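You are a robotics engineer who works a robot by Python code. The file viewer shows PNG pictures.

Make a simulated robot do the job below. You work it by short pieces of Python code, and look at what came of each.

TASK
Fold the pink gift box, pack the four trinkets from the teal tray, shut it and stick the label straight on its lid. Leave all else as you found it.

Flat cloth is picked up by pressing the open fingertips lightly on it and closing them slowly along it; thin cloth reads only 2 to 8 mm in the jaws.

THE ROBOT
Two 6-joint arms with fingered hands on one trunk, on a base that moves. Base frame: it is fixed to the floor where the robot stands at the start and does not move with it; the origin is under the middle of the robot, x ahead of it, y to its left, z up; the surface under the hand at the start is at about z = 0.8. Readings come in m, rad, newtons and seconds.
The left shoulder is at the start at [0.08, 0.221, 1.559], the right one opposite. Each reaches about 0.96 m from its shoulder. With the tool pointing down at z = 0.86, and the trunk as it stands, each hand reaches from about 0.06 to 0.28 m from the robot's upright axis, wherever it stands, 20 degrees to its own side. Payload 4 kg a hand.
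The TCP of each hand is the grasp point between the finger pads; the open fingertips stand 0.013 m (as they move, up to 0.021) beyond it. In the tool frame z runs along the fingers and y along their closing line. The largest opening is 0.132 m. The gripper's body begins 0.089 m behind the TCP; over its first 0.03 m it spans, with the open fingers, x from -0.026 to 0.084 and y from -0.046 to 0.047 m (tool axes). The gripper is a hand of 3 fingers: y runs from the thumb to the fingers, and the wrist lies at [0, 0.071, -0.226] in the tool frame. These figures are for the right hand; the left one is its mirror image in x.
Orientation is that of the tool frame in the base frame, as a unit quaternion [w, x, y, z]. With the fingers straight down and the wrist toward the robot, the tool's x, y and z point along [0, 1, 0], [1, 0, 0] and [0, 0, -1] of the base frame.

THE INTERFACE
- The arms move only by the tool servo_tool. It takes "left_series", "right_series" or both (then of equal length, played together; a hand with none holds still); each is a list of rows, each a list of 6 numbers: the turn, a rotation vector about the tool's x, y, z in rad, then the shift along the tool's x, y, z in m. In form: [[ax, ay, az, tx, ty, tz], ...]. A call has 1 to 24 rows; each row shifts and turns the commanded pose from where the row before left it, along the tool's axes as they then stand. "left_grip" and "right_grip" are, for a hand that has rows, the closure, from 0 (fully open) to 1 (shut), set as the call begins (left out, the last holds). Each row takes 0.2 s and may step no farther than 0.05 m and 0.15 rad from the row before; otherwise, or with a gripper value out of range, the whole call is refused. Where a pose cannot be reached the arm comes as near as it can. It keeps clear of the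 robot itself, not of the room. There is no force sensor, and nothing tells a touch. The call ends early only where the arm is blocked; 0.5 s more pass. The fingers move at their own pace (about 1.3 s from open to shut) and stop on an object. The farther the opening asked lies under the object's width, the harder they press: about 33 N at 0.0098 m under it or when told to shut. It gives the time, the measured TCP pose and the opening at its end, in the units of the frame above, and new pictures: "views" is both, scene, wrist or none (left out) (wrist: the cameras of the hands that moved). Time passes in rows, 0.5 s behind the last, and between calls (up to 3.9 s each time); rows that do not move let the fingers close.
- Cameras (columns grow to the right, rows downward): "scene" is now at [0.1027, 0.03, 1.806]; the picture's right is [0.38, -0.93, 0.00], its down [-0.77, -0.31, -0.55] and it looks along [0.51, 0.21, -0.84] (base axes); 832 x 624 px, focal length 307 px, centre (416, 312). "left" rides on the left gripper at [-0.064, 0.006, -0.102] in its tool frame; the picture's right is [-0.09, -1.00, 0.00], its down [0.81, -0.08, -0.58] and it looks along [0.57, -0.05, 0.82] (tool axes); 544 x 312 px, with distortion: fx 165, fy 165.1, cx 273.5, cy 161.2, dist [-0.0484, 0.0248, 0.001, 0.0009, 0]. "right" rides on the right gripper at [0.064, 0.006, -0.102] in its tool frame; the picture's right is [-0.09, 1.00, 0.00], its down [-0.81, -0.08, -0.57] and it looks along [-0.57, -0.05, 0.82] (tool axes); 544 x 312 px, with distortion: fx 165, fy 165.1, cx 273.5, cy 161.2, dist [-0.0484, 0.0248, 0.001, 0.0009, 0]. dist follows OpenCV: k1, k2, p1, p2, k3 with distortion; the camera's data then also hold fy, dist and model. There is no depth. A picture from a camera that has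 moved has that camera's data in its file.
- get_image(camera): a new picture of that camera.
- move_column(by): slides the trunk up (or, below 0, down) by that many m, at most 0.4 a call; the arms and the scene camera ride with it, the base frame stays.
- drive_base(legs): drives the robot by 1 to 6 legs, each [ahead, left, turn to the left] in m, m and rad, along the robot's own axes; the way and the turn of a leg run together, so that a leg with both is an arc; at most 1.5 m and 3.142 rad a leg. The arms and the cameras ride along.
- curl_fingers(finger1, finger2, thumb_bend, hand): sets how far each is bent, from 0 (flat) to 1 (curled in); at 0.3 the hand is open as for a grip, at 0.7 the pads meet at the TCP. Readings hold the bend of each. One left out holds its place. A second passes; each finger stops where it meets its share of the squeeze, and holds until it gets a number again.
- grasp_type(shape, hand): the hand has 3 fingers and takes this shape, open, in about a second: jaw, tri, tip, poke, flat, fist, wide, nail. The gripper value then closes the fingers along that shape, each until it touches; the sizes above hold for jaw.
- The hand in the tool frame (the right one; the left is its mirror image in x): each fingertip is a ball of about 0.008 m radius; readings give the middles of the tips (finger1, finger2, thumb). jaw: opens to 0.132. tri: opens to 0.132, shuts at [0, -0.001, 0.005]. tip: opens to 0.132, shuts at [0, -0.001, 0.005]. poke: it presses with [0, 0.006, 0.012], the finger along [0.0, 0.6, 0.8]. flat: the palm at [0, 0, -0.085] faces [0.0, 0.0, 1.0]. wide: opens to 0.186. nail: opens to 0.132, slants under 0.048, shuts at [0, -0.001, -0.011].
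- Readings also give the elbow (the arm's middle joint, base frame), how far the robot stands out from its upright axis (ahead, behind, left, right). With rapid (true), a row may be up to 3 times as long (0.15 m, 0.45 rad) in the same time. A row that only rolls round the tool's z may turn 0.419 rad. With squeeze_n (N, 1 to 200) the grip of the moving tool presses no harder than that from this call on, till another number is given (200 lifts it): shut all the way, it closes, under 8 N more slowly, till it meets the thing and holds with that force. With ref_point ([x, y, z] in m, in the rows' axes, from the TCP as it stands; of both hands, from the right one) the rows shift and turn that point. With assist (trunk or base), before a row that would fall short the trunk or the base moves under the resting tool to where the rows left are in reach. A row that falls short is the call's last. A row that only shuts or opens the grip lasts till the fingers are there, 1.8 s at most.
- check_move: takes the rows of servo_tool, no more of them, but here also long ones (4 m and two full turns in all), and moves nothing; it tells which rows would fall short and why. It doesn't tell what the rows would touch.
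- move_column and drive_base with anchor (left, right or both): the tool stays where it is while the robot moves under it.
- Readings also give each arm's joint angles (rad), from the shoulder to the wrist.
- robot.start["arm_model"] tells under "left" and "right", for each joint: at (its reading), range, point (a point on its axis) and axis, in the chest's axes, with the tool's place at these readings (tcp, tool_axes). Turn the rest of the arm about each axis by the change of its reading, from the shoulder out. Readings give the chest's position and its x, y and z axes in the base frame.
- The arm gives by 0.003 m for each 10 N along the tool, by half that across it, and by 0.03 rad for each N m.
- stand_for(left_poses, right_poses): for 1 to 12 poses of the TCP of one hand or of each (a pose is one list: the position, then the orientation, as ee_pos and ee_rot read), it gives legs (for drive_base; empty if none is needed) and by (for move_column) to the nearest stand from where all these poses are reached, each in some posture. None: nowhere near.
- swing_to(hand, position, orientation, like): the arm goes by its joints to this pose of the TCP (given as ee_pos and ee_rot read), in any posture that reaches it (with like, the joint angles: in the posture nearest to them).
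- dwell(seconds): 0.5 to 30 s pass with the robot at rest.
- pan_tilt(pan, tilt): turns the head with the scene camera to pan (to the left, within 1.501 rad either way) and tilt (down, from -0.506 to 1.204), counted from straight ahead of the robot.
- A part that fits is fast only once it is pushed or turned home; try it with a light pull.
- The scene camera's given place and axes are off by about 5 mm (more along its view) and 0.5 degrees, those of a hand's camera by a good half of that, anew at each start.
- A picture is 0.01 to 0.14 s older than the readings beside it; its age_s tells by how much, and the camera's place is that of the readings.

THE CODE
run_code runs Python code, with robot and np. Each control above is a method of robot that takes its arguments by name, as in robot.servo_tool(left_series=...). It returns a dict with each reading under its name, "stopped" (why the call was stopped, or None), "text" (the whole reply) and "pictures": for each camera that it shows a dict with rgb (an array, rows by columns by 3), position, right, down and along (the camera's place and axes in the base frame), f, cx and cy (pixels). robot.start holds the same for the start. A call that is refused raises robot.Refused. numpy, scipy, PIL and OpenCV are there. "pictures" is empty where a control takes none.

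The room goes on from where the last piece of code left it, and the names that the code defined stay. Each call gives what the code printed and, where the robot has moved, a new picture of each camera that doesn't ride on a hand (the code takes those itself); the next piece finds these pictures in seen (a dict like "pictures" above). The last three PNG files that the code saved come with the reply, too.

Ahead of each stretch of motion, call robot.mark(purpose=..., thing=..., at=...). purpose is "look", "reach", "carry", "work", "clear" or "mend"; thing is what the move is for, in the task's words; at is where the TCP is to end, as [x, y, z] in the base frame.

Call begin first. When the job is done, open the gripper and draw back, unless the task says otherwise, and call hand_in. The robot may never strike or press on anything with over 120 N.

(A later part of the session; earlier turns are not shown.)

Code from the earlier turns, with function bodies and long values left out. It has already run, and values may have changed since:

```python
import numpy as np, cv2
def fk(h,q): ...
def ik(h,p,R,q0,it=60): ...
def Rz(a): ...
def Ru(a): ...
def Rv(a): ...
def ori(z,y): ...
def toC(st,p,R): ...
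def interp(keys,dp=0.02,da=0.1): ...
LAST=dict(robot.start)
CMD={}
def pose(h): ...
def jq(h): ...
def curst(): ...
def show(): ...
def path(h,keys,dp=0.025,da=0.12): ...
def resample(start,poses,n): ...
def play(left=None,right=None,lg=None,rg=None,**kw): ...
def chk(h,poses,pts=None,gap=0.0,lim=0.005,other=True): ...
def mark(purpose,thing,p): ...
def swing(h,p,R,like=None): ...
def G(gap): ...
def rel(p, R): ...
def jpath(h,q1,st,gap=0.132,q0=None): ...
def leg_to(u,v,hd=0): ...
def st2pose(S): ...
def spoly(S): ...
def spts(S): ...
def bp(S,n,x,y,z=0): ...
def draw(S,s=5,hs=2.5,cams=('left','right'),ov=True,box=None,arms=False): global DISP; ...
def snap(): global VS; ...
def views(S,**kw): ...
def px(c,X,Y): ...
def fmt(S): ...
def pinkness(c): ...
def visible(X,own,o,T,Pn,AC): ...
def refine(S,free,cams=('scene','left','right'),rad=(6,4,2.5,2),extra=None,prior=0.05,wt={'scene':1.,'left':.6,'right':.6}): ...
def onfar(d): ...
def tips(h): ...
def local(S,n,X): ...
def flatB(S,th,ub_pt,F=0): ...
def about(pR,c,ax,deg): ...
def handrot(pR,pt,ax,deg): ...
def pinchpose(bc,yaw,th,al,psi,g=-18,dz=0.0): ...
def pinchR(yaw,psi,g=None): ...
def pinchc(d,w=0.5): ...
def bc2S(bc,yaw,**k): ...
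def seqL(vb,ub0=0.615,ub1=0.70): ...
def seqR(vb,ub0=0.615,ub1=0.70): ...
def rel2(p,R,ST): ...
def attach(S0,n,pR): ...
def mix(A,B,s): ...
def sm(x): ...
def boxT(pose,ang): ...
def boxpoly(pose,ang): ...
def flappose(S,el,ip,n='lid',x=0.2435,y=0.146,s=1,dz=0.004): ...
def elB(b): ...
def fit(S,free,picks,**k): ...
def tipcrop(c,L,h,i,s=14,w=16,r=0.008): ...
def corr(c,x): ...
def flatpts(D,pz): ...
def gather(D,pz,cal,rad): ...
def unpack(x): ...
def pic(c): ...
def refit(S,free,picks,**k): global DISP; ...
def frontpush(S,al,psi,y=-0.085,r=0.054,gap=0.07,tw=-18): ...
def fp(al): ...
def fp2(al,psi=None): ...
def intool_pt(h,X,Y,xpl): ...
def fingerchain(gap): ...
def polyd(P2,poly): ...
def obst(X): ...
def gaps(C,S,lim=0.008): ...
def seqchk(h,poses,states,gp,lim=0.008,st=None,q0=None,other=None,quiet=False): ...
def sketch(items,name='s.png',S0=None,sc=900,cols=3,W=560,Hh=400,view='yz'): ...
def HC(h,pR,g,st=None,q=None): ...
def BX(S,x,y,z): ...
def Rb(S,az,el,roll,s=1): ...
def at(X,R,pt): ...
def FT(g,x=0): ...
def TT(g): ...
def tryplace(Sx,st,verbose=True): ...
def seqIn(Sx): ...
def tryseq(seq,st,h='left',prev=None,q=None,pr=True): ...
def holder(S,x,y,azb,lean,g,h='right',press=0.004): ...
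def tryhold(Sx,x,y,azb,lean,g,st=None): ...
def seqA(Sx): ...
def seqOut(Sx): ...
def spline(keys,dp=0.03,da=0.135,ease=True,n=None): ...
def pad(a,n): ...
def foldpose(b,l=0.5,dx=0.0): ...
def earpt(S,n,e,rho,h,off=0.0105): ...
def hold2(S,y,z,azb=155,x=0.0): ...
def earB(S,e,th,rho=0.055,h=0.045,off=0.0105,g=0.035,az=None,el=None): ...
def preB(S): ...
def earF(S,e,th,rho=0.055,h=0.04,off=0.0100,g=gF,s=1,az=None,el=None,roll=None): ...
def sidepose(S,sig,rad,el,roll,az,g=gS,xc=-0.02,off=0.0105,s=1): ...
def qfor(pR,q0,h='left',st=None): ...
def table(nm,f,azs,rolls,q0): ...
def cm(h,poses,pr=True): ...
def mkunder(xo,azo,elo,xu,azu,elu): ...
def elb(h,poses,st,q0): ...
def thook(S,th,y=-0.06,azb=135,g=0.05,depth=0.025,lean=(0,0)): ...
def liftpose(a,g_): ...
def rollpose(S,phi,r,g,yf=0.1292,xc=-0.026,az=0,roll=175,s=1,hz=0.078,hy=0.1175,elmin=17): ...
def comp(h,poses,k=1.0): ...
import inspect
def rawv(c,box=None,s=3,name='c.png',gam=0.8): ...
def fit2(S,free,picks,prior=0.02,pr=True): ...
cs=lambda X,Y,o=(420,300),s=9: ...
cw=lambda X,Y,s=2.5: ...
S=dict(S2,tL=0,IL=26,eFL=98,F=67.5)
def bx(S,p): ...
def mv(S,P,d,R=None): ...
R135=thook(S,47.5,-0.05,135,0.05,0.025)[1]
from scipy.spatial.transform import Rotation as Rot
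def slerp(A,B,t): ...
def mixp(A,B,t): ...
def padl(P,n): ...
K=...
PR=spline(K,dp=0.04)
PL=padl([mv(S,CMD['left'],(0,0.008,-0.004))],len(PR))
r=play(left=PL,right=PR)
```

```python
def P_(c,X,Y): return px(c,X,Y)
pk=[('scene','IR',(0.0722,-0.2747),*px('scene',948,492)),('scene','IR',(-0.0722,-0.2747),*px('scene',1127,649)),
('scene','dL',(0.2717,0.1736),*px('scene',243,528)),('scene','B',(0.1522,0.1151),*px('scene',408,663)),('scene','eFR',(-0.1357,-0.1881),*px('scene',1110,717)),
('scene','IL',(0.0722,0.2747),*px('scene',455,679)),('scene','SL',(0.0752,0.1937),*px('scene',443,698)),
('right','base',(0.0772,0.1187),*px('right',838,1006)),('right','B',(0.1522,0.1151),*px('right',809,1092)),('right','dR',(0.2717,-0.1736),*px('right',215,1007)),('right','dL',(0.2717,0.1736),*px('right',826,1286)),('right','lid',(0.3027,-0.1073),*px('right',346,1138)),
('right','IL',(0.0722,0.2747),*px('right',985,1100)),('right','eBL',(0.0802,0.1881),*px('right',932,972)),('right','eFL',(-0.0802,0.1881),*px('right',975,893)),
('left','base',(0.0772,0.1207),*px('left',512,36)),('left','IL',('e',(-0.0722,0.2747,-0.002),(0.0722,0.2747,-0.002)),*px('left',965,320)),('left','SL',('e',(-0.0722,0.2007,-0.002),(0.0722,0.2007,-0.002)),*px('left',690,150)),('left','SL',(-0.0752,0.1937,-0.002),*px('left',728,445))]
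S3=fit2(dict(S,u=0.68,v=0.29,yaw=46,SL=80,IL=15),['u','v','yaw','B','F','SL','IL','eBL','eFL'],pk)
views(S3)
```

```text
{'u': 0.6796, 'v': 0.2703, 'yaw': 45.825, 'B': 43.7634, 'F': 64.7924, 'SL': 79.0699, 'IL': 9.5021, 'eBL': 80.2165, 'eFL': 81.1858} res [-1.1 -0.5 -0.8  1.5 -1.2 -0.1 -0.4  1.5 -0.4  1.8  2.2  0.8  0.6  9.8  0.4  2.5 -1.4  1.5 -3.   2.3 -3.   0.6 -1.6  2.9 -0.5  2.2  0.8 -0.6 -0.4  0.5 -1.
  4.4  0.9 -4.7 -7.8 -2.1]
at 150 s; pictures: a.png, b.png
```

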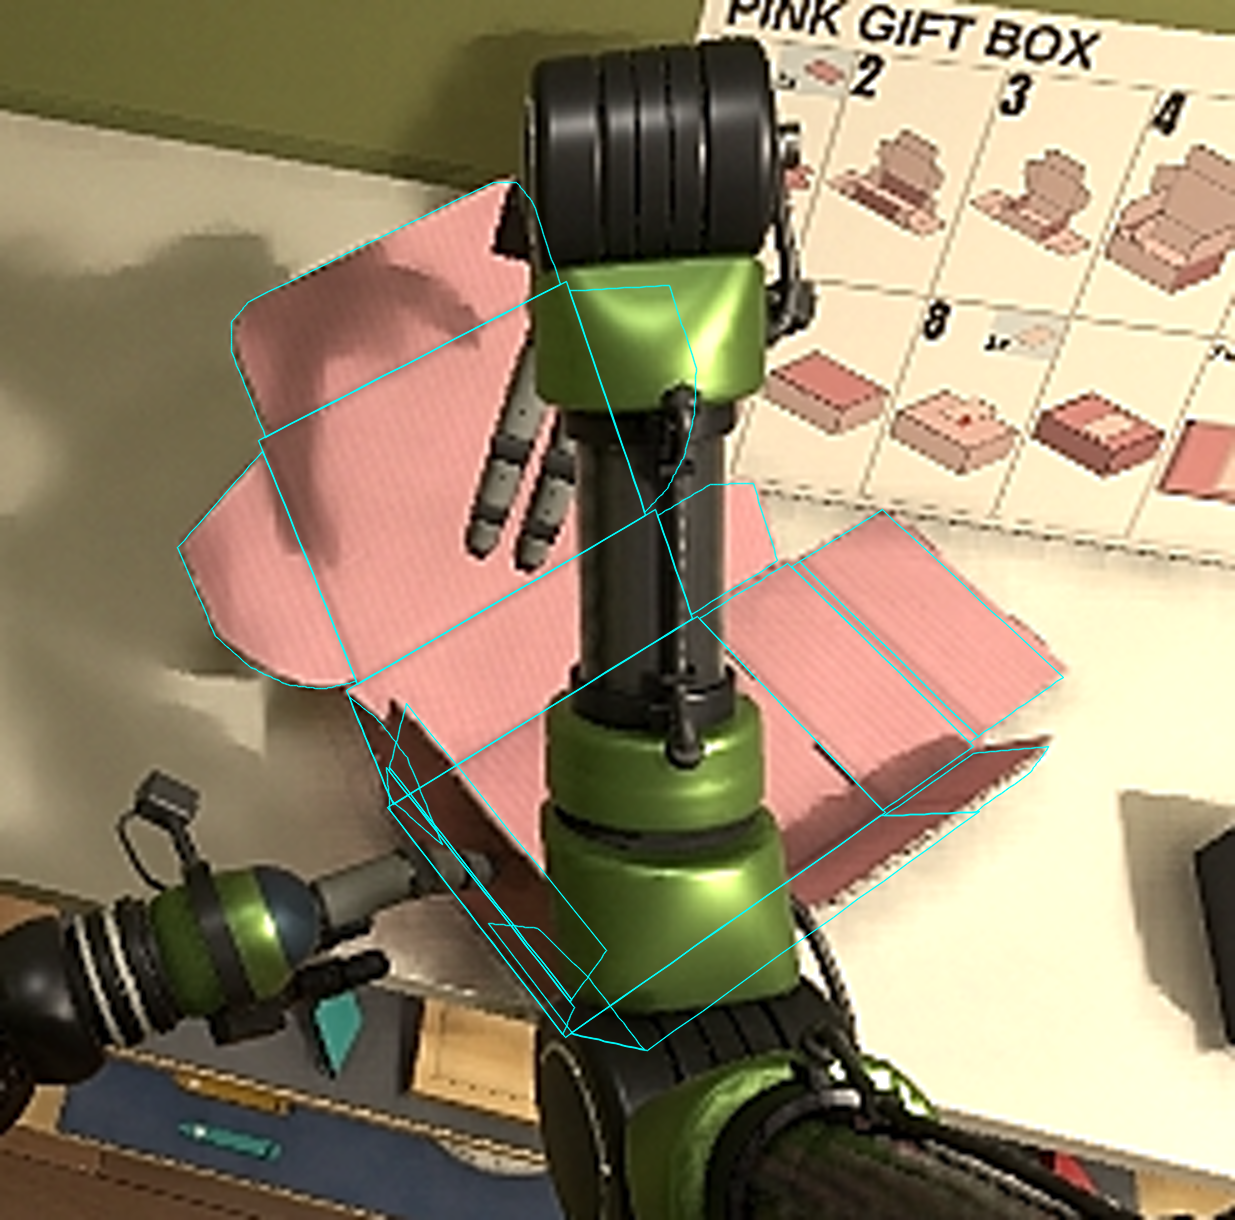

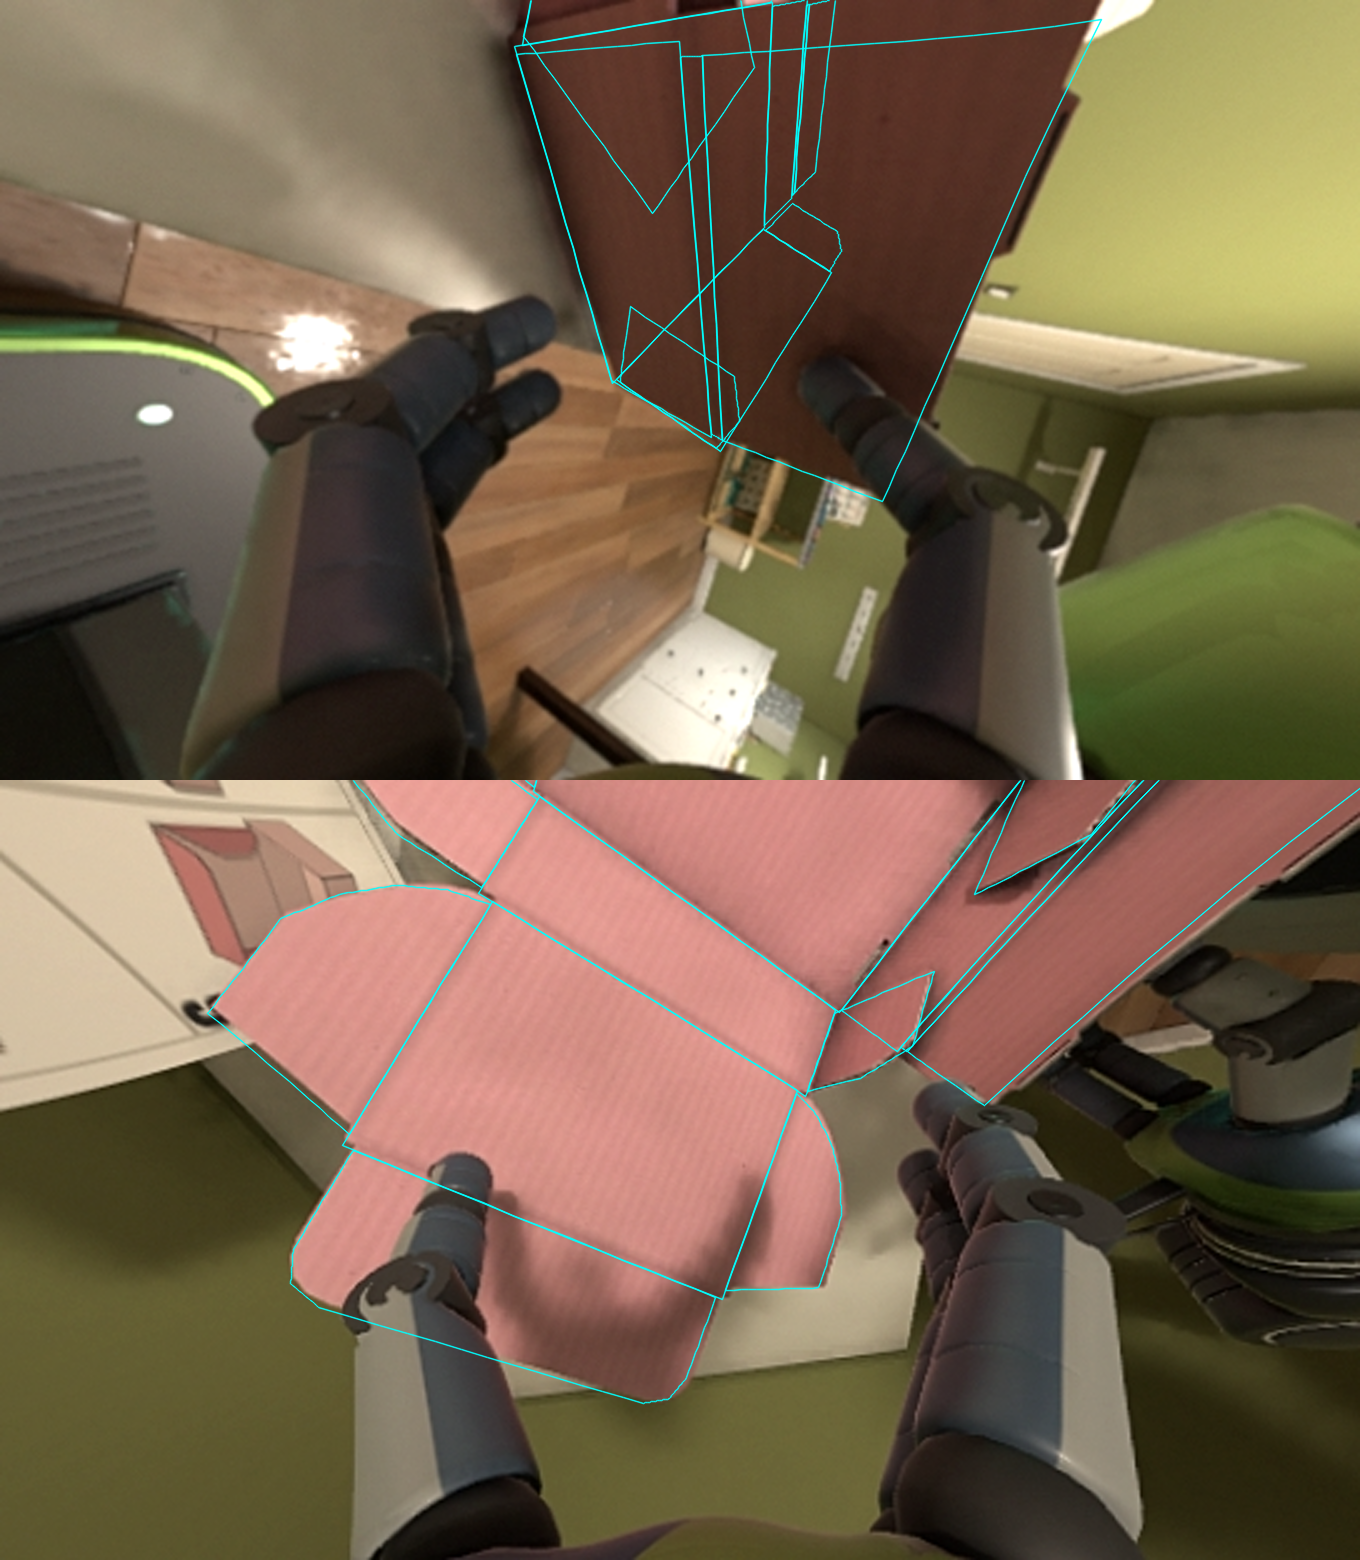

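```python
S=dict(S3,F=66.5)
def tpinch(S,th,y,fam,tx,ty,depth=0.028,g=0.002):
    """pinch on tuck flap; fam 0: fingers behind; tx: rear leans to the front (deg), ty: rear leans to +y"""
    X=bp(dict(S,B=th),'T',0.3724-depth,y,-0.001)
    R=Rz(S['yaw'])@Rv(-tx)@Ru(-ty)@ori([0,0,-1],[1 if fam==0 else -1,0,0])
    return at(X,R,[0,0,0.004])
print(np.round(Rv(-20)@np.array([0,0,1.]),2),np.round(Ru(-20)@np.array([0,0,1.]),2))
st=curst();print(st)
for fam,q0 in((0,[0,0.3,2,0,-1.8,-0.7]),(1,[0,0.3,2,0,-1.8,2.6])):
  for y in(-0.05,0.0):
    for tx,ty in((0,0),(10,0),(20,0),(10,15),(15,25),(0,30)):
        P=tpinch(S,87,y,fam,tx,ty);q,e=ik('right',*toC(st,*P),np.array(q0))[:2]
        print(fam,y,tx,ty,np.round(q,2),round(float(e),4))
```

```text
[-0.34  0.    0.94] [0.   0.34 0.94]
(array([0.1715, 0.4306, 1.3701]), array([[ 0.9718, -0.2359,  0.0016],
       [ 0.2359,  0.9718,  0.0003],
       [-0.0016,  0.    ,  1.    ]]))
0 -0.05 0 0 [ 0.02  0.67  1.62 -1.02 -2.72 -1.44] 0.0
0 -0.05 10 0 [ 0.06  0.62  1.77 -0.77 -2.71 -1.28] 0.0
0 -0.05 20 0 [ 0.11  0.55  1.89 -0.5  -2.68 -1.09] 0.0
0 -0.05 10 15 [-0.04  0.54  1.88 -0.96 -2.6  -1.2 ] 0.0
0 -0.05 15 25 [-0.1   0.46  1.99 -0.96 -2.5  -1.03] 0.0
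0 -0.05 0 30 [-0.18  0.51  1.81 -1.29 -2.47 -1.2 ] 0.0
0 0.0 0 0 [-0.07  0.62  1.73 -1.12 -2.79 -1.48] 0.0
0 0.0 10 0 [-0.03  0.56  1.87 -0.83 -2.78 -1.27] 0.0
0 0.0 20 0 [ 0.02  0.5   2.   -0.52 -2.75 -1.04] 0.0
0 0.0 10 15 [-0.14  0.5   1.96 -1.03 -2.67 -1.2 ] 0.0
0 0.0 15 25 [-0.2   0.42  2.06 -1.03 -2.57 -1.01] 0.0
0 0.0 0 30 [-0.28  0.48  1.88 -1.37 -2.55 -1.22] 0.0
1 -0.05 0 0 [ 0.19  0.45  2.05  0.48 -1.91  2.69] 0.0
1 -0.05 10 0 [ 0.26  0.36  2.13  0.61 -1.77  2.67] 0.0001
1 -0.05 20 0 [ 0.33  0.27  2.19  0.74 -1.62  2.63] 0.0
1 -0.05 10 15 [ 0.15  0.27  2.25  0.35 -1.67  2.55] 0.0
1 -0.05 15 25 [ 0.09  0.15  2.34  0.23 -1.46  2.49] 0.0
1 -0.05 0 30 [-0.04  0.25  2.25 -0.01 -1.66  2.42] 0.0
1 0.0 0 0 [ 0.1   0.39  2.16  0.44 -1.93  2.76] 0.0
1 0.0 10 0 [ 0.17  0.3   2.24  0.55 -1.78  2.75] 0.0
1 0.0 20 0 [ 0.24  0.2   2.3   0.67 -1.61  2.7 ] 0.0
1 0.0 10 15 [ 0.03  0.21  2.35  0.27 -1.68  2.62] 0.0
1 0.0 15 25 [-0.04  0.08  2.42  0.12 -1.47  2.57] 0.0
1 0.0 0 30 [-0.16  0.2   2.32 -0.11 -1.69  2.49] 0.0
at 150 s; pictures: none, as the robot has not moved
```

```python
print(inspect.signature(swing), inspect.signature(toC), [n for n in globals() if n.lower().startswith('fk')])
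def thook2(S,th,y,tx,g,depth=0.028,off=0.0105):
    X=bp(dict(S,B=th),'T',0.3724-depth,y,-off)
    return at(X,Rz(S['yaw'])@Rv(-tx)@ori([0,0,-1],[-1,0,0]),TT(g))
yT=-0.04
edge=bx(S,bp(S,'T',0.3724,yT,0));print('edge',edge)
R0=Rz(S['yaw'])@ori([0,0,-1],[-1,0,0])
Kabove=at(BX(S,edge[0]+0.02,yT,edge[2]+0.035),R0,TT(0.05))
qa,e=ik('right',*toC(st,*Kabove),np.array([0,0.3,2,0,-1.8,2.6]))[:2];print(qa,e,Kabove[0])
q0=jq('right');print(q0)
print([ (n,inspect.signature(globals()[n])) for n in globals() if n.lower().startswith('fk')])
print('left tips',[np.round(bx(S,pose('left')[0]+pose('left')[1]@np.array(t)),4) for t in LAST['left_fingertips']])
```

```text
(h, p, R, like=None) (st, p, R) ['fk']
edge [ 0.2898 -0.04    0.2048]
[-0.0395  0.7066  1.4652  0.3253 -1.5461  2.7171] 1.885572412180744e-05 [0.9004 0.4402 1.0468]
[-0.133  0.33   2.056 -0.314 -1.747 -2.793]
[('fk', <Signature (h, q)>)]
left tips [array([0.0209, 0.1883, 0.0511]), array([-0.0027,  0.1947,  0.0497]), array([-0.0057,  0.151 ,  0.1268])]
at 150 s; pictures: none, as the robot has not moved
```

```python
def fkT(h,q,st=None):
    st=st or curst();o=fk(h,np.array(q));p,R=o[0],o[1]
    return (st[1]@p+st[0],st[1]@R)
a=fkT('right',q0);print(a[0],pose('right')[0],np.round(a[1]-pose('right')[1],2))
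Kabove=at(BX(S,edge[0]+0.015,yT,edge[2]+0.045),R0,TT(0.05))
qa,e=ik('right',*toC(st,*Kabove),np.array([0,0.3,2,0,-1.8,2.6]))[:2]
for t in np.linspace(0,1,13):
    P=fkT('right',q0+(qa-q0)*t);C=HC('right',P,0.128);g=gaps(C,S,0.06)
    k=min(g,key=g.get) if g else None
    print(round(t,2),np.round(P[0],3),np.round(P[1][:,2],2),k,round(g[k],3) if g else '')
```

```text
[0.7576 0.3766 1.0252] [0.7614 0.3784 1.0248] [[-0.  0. -0.]
 [ 0.  0.  0.]
 [-0.  0.  0.]]
0.0 [0.758 0.377 1.025] [-0.    0.01 -1.  ] ('elbow', 'IL') 0.034
0.08 [0.78  0.427 1.033] [ 0.06  0.32 -0.95] ('elbow', 'IL') 0.029
0.17 [0.813 0.467 1.053] [ 0.2   0.56 -0.81] ('elbow', 'IL') 0.026
0.25 [0.853 0.491 1.081] [ 0.39  0.68 -0.62] ('elbow', 'IL') 0.024
0.33 [0.894 0.497 1.109] [ 0.6   0.68 -0.43] ('elbow', 'IL') 0.024
0.42 [0.933 0.484 1.13 ] [ 0.78  0.55 -0.29] ('elbow', 'IL') 0.026
0.5 [0.963 0.459 1.14 ] [ 0.91  0.33 -0.24] ('elbow', 'IL') 0.03
0.58 [0.98  0.429 1.136] [ 0.96  0.08 -0.28] ('elbow', 'IL') 0.035
0.67 [0.983 0.402 1.121] [ 0.9  -0.14 -0.42] ('elbow', 'IL') 0.041
0.75 [0.972 0.386 1.098] [ 0.74 -0.28 -0.61] ('elbow', 'IL') 0.049
0.83 [0.95  0.386 1.075] [ 0.51 -0.31 -0.8 ] ('th2', 'T') 0.05
0.92 [0.923 0.404 1.059] [ 0.25 -0.21 -0.95] ('th2', 'T') 0.051
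1.0 [0.897 0.437 1.057] [ 0.  0. -1.] None
at 150 s; pictures: none, as the robot has not moved
```

```python
Kabove=at(BX(S,edge[0]+0.02,yT,edge[2]+0.04),R0,TT(0.05))
qa,e=ik('right',*toC(st,*Kabove),np.array([0,0.3,2,0,-1.8,2.6]))[:2]
like=[qa[0],qa[1],0.0,qa[2],qa[3],qa[4],qa[5]]
# clearance of the final pinch pose against the left hand's roll poses
Pf=tpinch(S,87,yT,1,8,0);Cf=None
qf=ik('right',*toC(st,*Pf),qa)[0];print(np.round(qf,2))
mark('reach','pink gift box: tuck flap, to stand the back wall up',Kabove[0])
r=swing('right',Kabove[0],Kabove[1],like=like)
print(r['t'] if r else None, jq('right'))
snap();views(S)
```

```text
[ 0.23  0.37  2.14  0.57 -1.8   2.69]
Traceback (most recent call last):
  File "code123", line 8, in <module>
    r=swing('right',Kabove[0],Kabove[1],like=like)
Refused: like must be a list of 7 entries
at 150 s; pictures: none, as the robot has not moved
```

```python
r=swing('right',Kabove[0],Kabove[1],like=[float(x) for x in qa])
print(LAST['t'], jq('right'))
snap();views(S)
```

```text
left p [0.5551 0.3946 0.8928] err mm [-1.2 -0.7 -1.1] deg [ 0.1 -0.2 -0.3] gap 0.07 q [-0.56 -0.36  1.87  1.89 -0.74  1.21]
right p [0.9006 0.4407 1.0516] err mm [ 0.2  0.5 -0.2] deg [-0.2  0.3 -0.1] gap 0.129 q [-0.04  0.71  1.49  0.32 -1.57  2.73]
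156.9 [-0.038  0.709  1.487  0.325 -1.569  2.726]
at 157 s; pictures: scene, a.png, b.png
```

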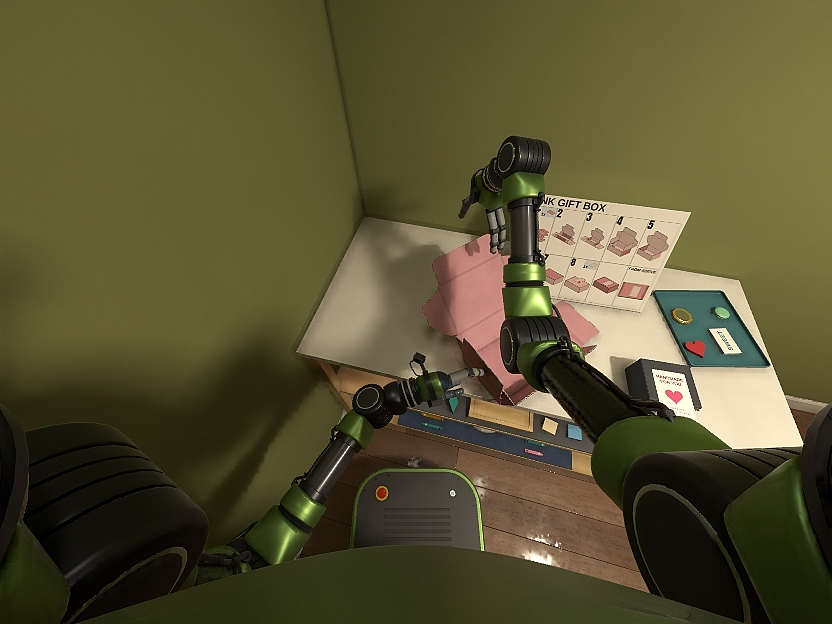

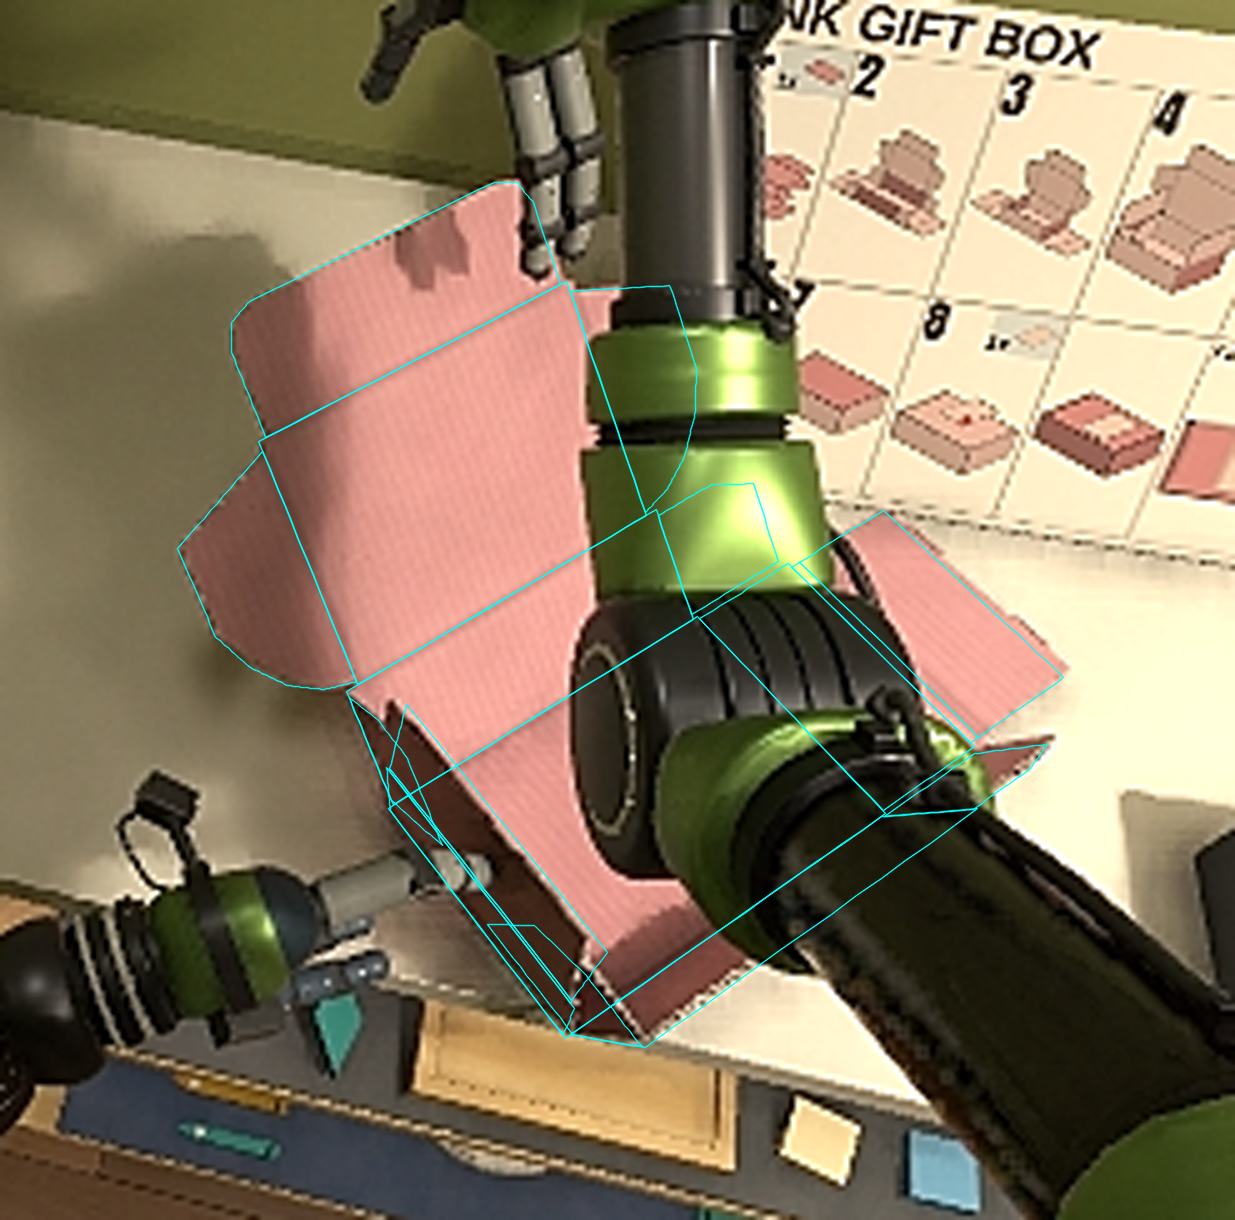

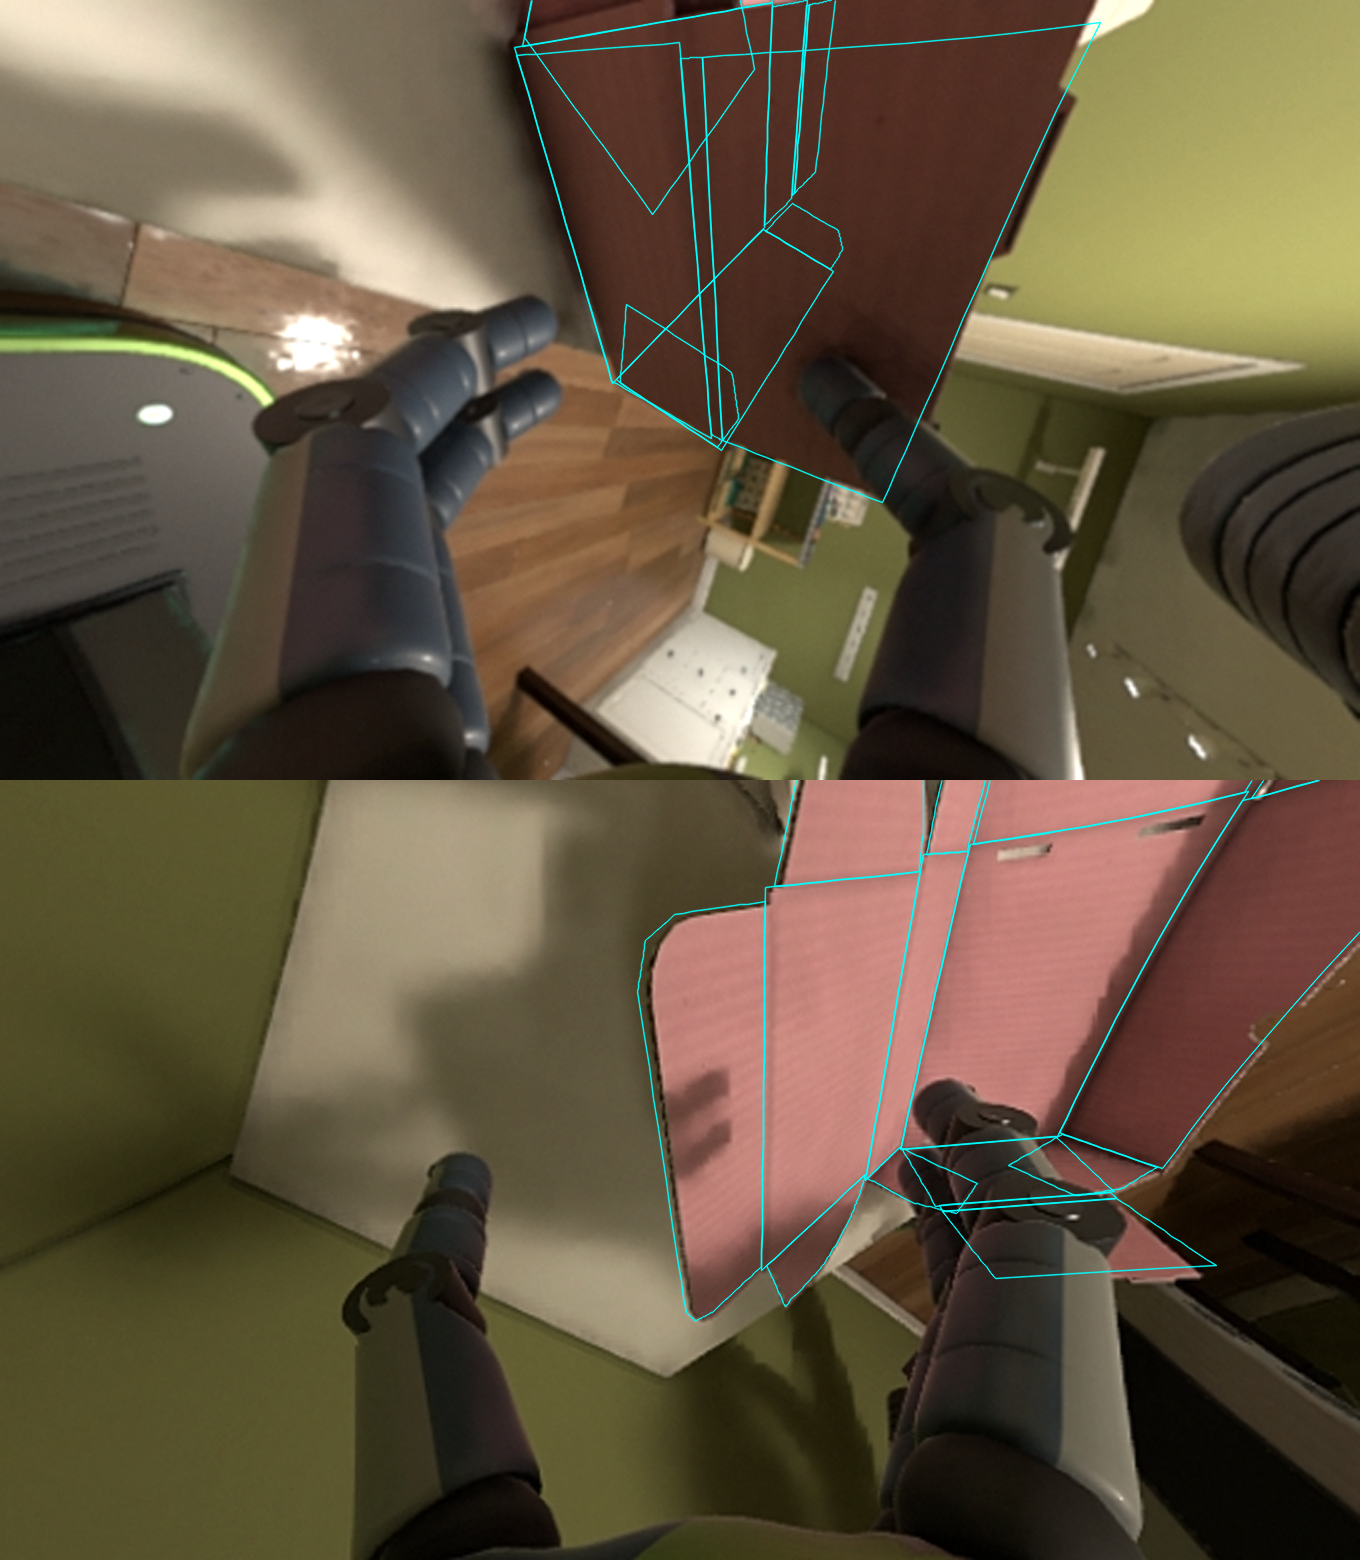

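```python
dep=0.032
K=[CMD['right'],at(BX(S,edge[0]+0.02,yT,edge[2]-0.005),R0,TT(0.05)),at(BX(S,edge[0]+0.006,yT,edge[2]-0.028),R0,TT(0.05))]
K+=[thook2(S,th,yT,np.interp(th,[55,82],[0,7]),0.05,dep) for th in (52,60,68,75,81.5)]
PR=spline(K,dp=0.022)
seqchk('right',PR,[S]*len(PR),[0.05]*len(PR),0.002,other=HC('left',pose('left'),0.07))
print(len(PR))
if cm('right',PR):
    mark('work','pink gift box: stand the back wall up',PR[-1][0])
    r=play(right=PR,rg=G(0.05))
    snap();views(dict(S,B=82))
```

```text
right 13 rows; ikerr 0.0000 margin [1.65 1.47 0.45 2.31 0.22 0.29] max step 0.08 other (np.float64(0.071), 'elbow', 'th0', 3) q end [ 0.22  0.36  2.12  0.55 -1.79  2.68]
    ('th1', 'T') rows 3-4 min -1.7 mm at 4
    ('th2', 'T') rows 4-4 min -8.0 mm at 4
13
   CM: every row is in reach
left p [0.5553 0.3943 0.8927] err mm [-1.  -1.1 -1.2] deg [ 0.  -0.1 -0.5] gap 0.0716 q [-0.56 -0.35  1.87  1.89 -0.74  1.21]
right p [0.7728 0.3075 1.0621] err mm [ 0.6 -0.8  0.2] deg [-0.1 -0.2 -0.1] gap 0.0503 q [ 0.22  0.35  2.13  0.56 -1.79  2.68]
at 160 s; pictures: scene, a.png, b.png
```

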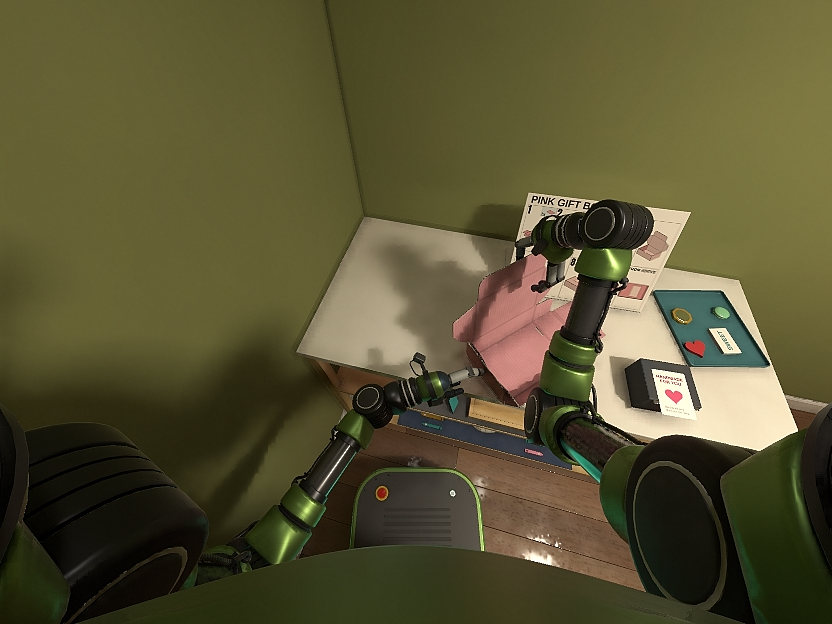

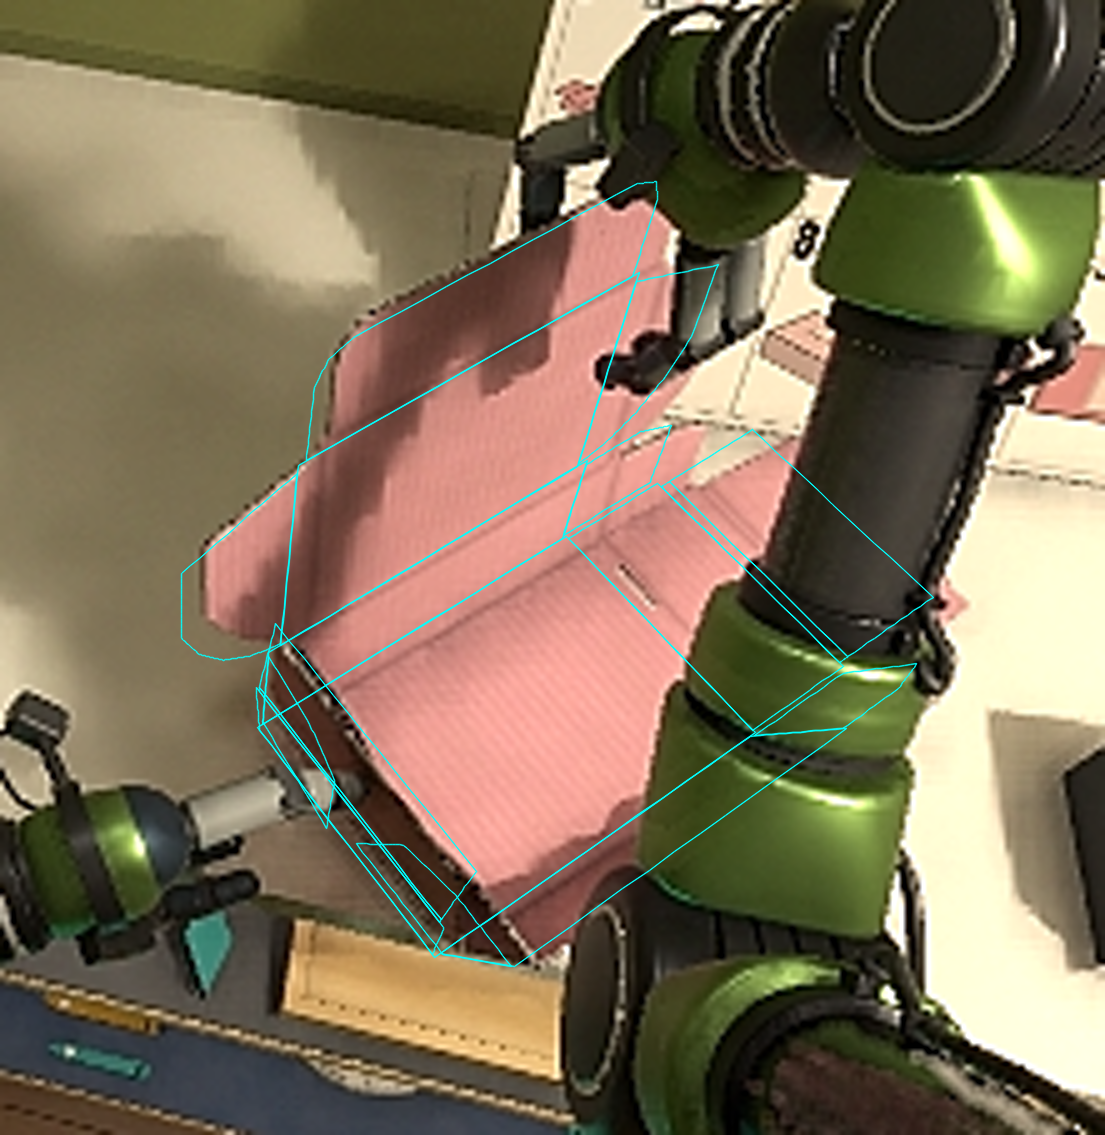

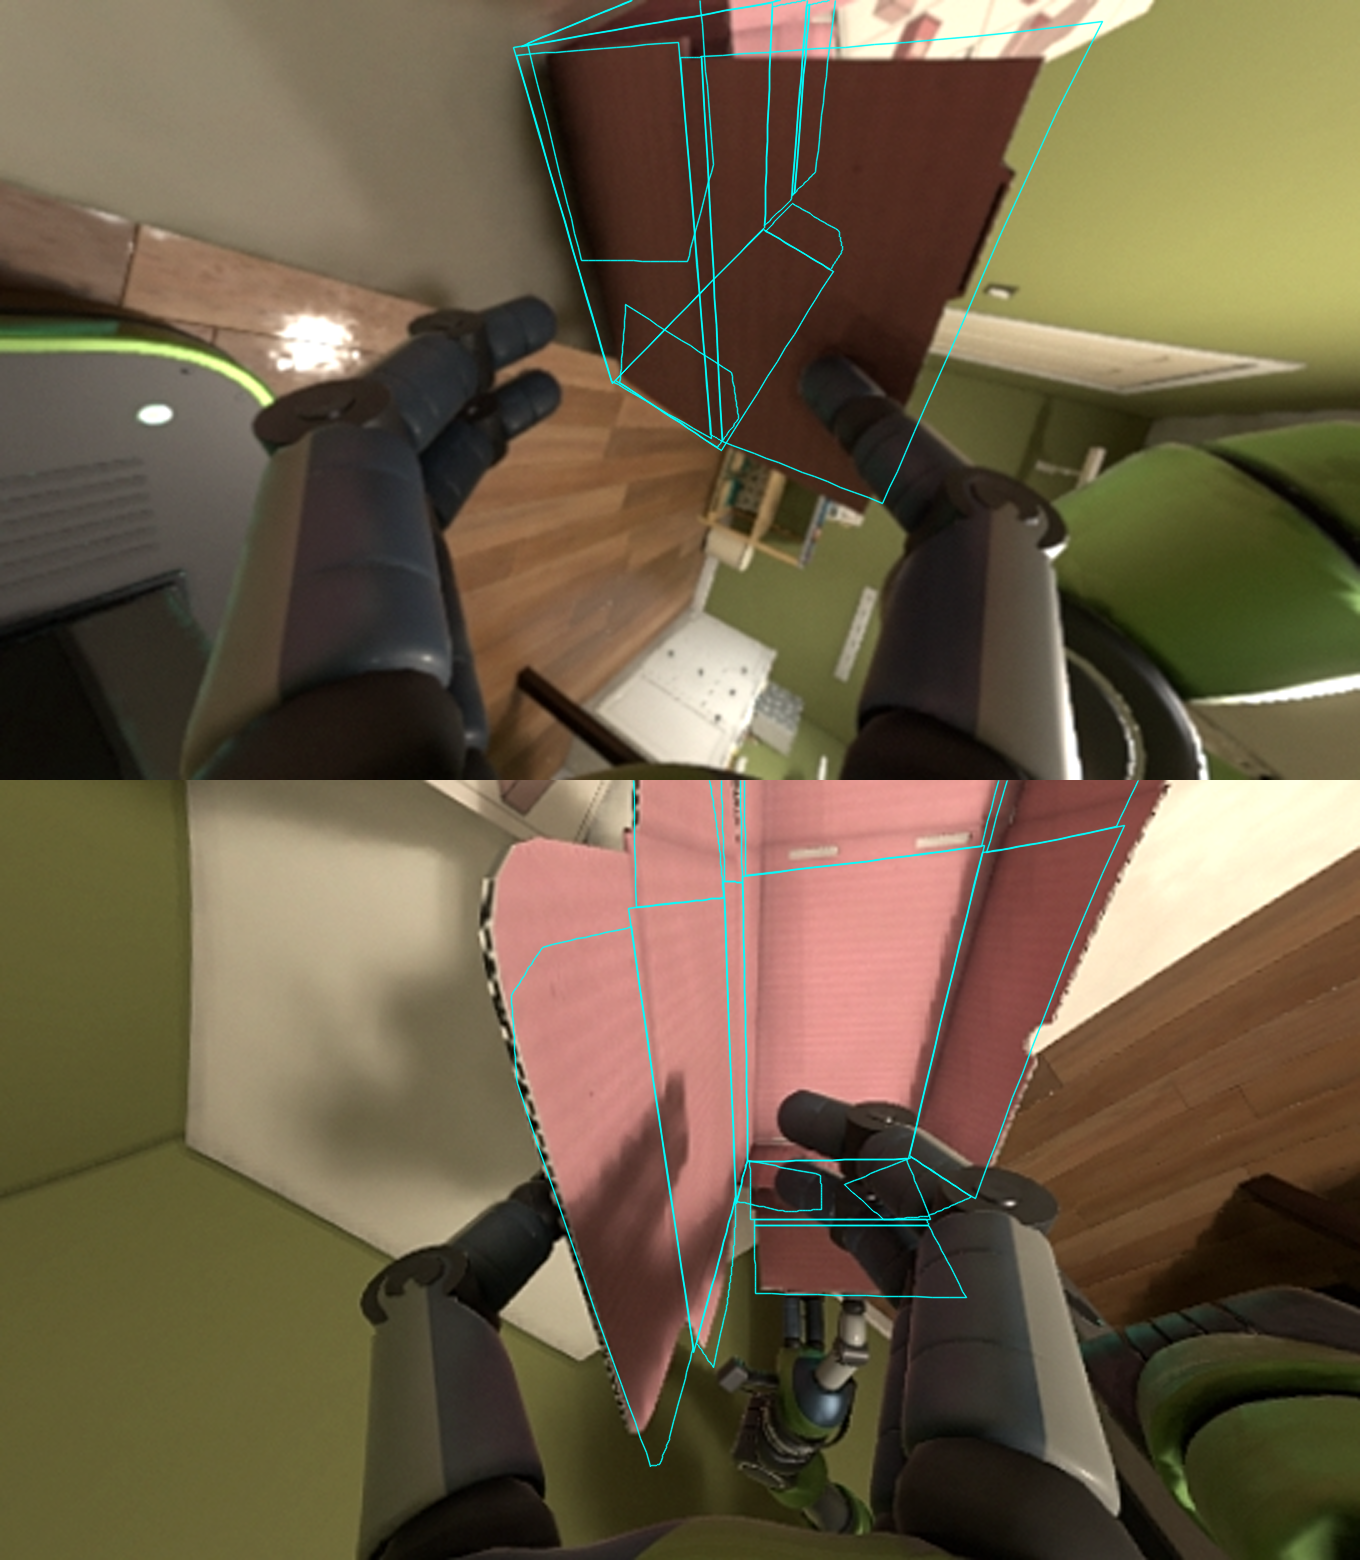

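```python
def pks(L): return [(c,n,w,*px(c,X,Y)) for c,n,w,X,Y in L]
pk=pks([('scene','IR',(-0.0722,-0.2747),968,603),('scene','base',(0.0772,-0.1187),600,543),('scene','dL',(0.2717,0.1736),203,550),('scene','F',(-0.1527,0.1151),532,962),
('scene','base',('e',(0.0772,-0.1),(0.0772,0.1)),400,660),('scene','base',('e',(-0.0772,-0.1),(-0.0772,0.1)),520,912),('scene','B',('e',(0.1522,-0.1),(0.1522,0.1)),400,585),('scene','lid',('e',(0.3027,-0.1),(0.3027,0.1)),400,403),
('scene','T',('e',(0.3724,-0.08),(0.3724,0.08)),430,280),('scene','IL',(0.0722,0.2747),283,642),
('right','lid',(0.3027,-0.1073),624,829),('right','T',(0.3724,-0.0827),490,878),('right','dL',(0.2717,0.1736),705,1345),('right','base',(0.0772,0.1187),752,1145),('right','IL',(0.0722,0.2747),760,1290),('right','F',('e',(-0.1527,-0.1),(-0.1527,0.1)),1110,905),
('left','IL',(0.0722,0.2747,-0.002),1044,58),('left','SL',(0.0752,0.1937,-0.002),688,38),('left','base',(0.0752,0.1207,-0.002),543,56),('left','IL',(-0.0722,0.2747,-0.002),866,513),('left','SL',(-0.0752,0.1937,-0.002),726,447)])
S4=fit2(dict(S,B=82),['u','v','yaw','B','lid','T','F','SL','IL'],pk,prior=0.05)
views(S4)
```

```text
{'u': 0.6878, 'v': 0.2491, 'yaw': 43.3119, 'B': 95.0153, 'lid': -25.3427, 'T': 14.8983, 'F': 67.9453, 'SL': 70.9949, 'IL': 6.5378} res [  2.6   1.4   2.4  -1.6   2.8  -1.2   2.3  -2.   -1.1  -0.1   6.4  -1.    2.1  -1.6  -1.8  -2.5 -15.2   0.7  13.7  -0.9  -2.5  -0.2  -1.9  -0.6  -0.4   0.5
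   2.5  -3.3   1.3   6.    6.3   2.1  -1.5   2.5  -6.4  -5.8]
at 160 s; pictures: a.png, b.png
```

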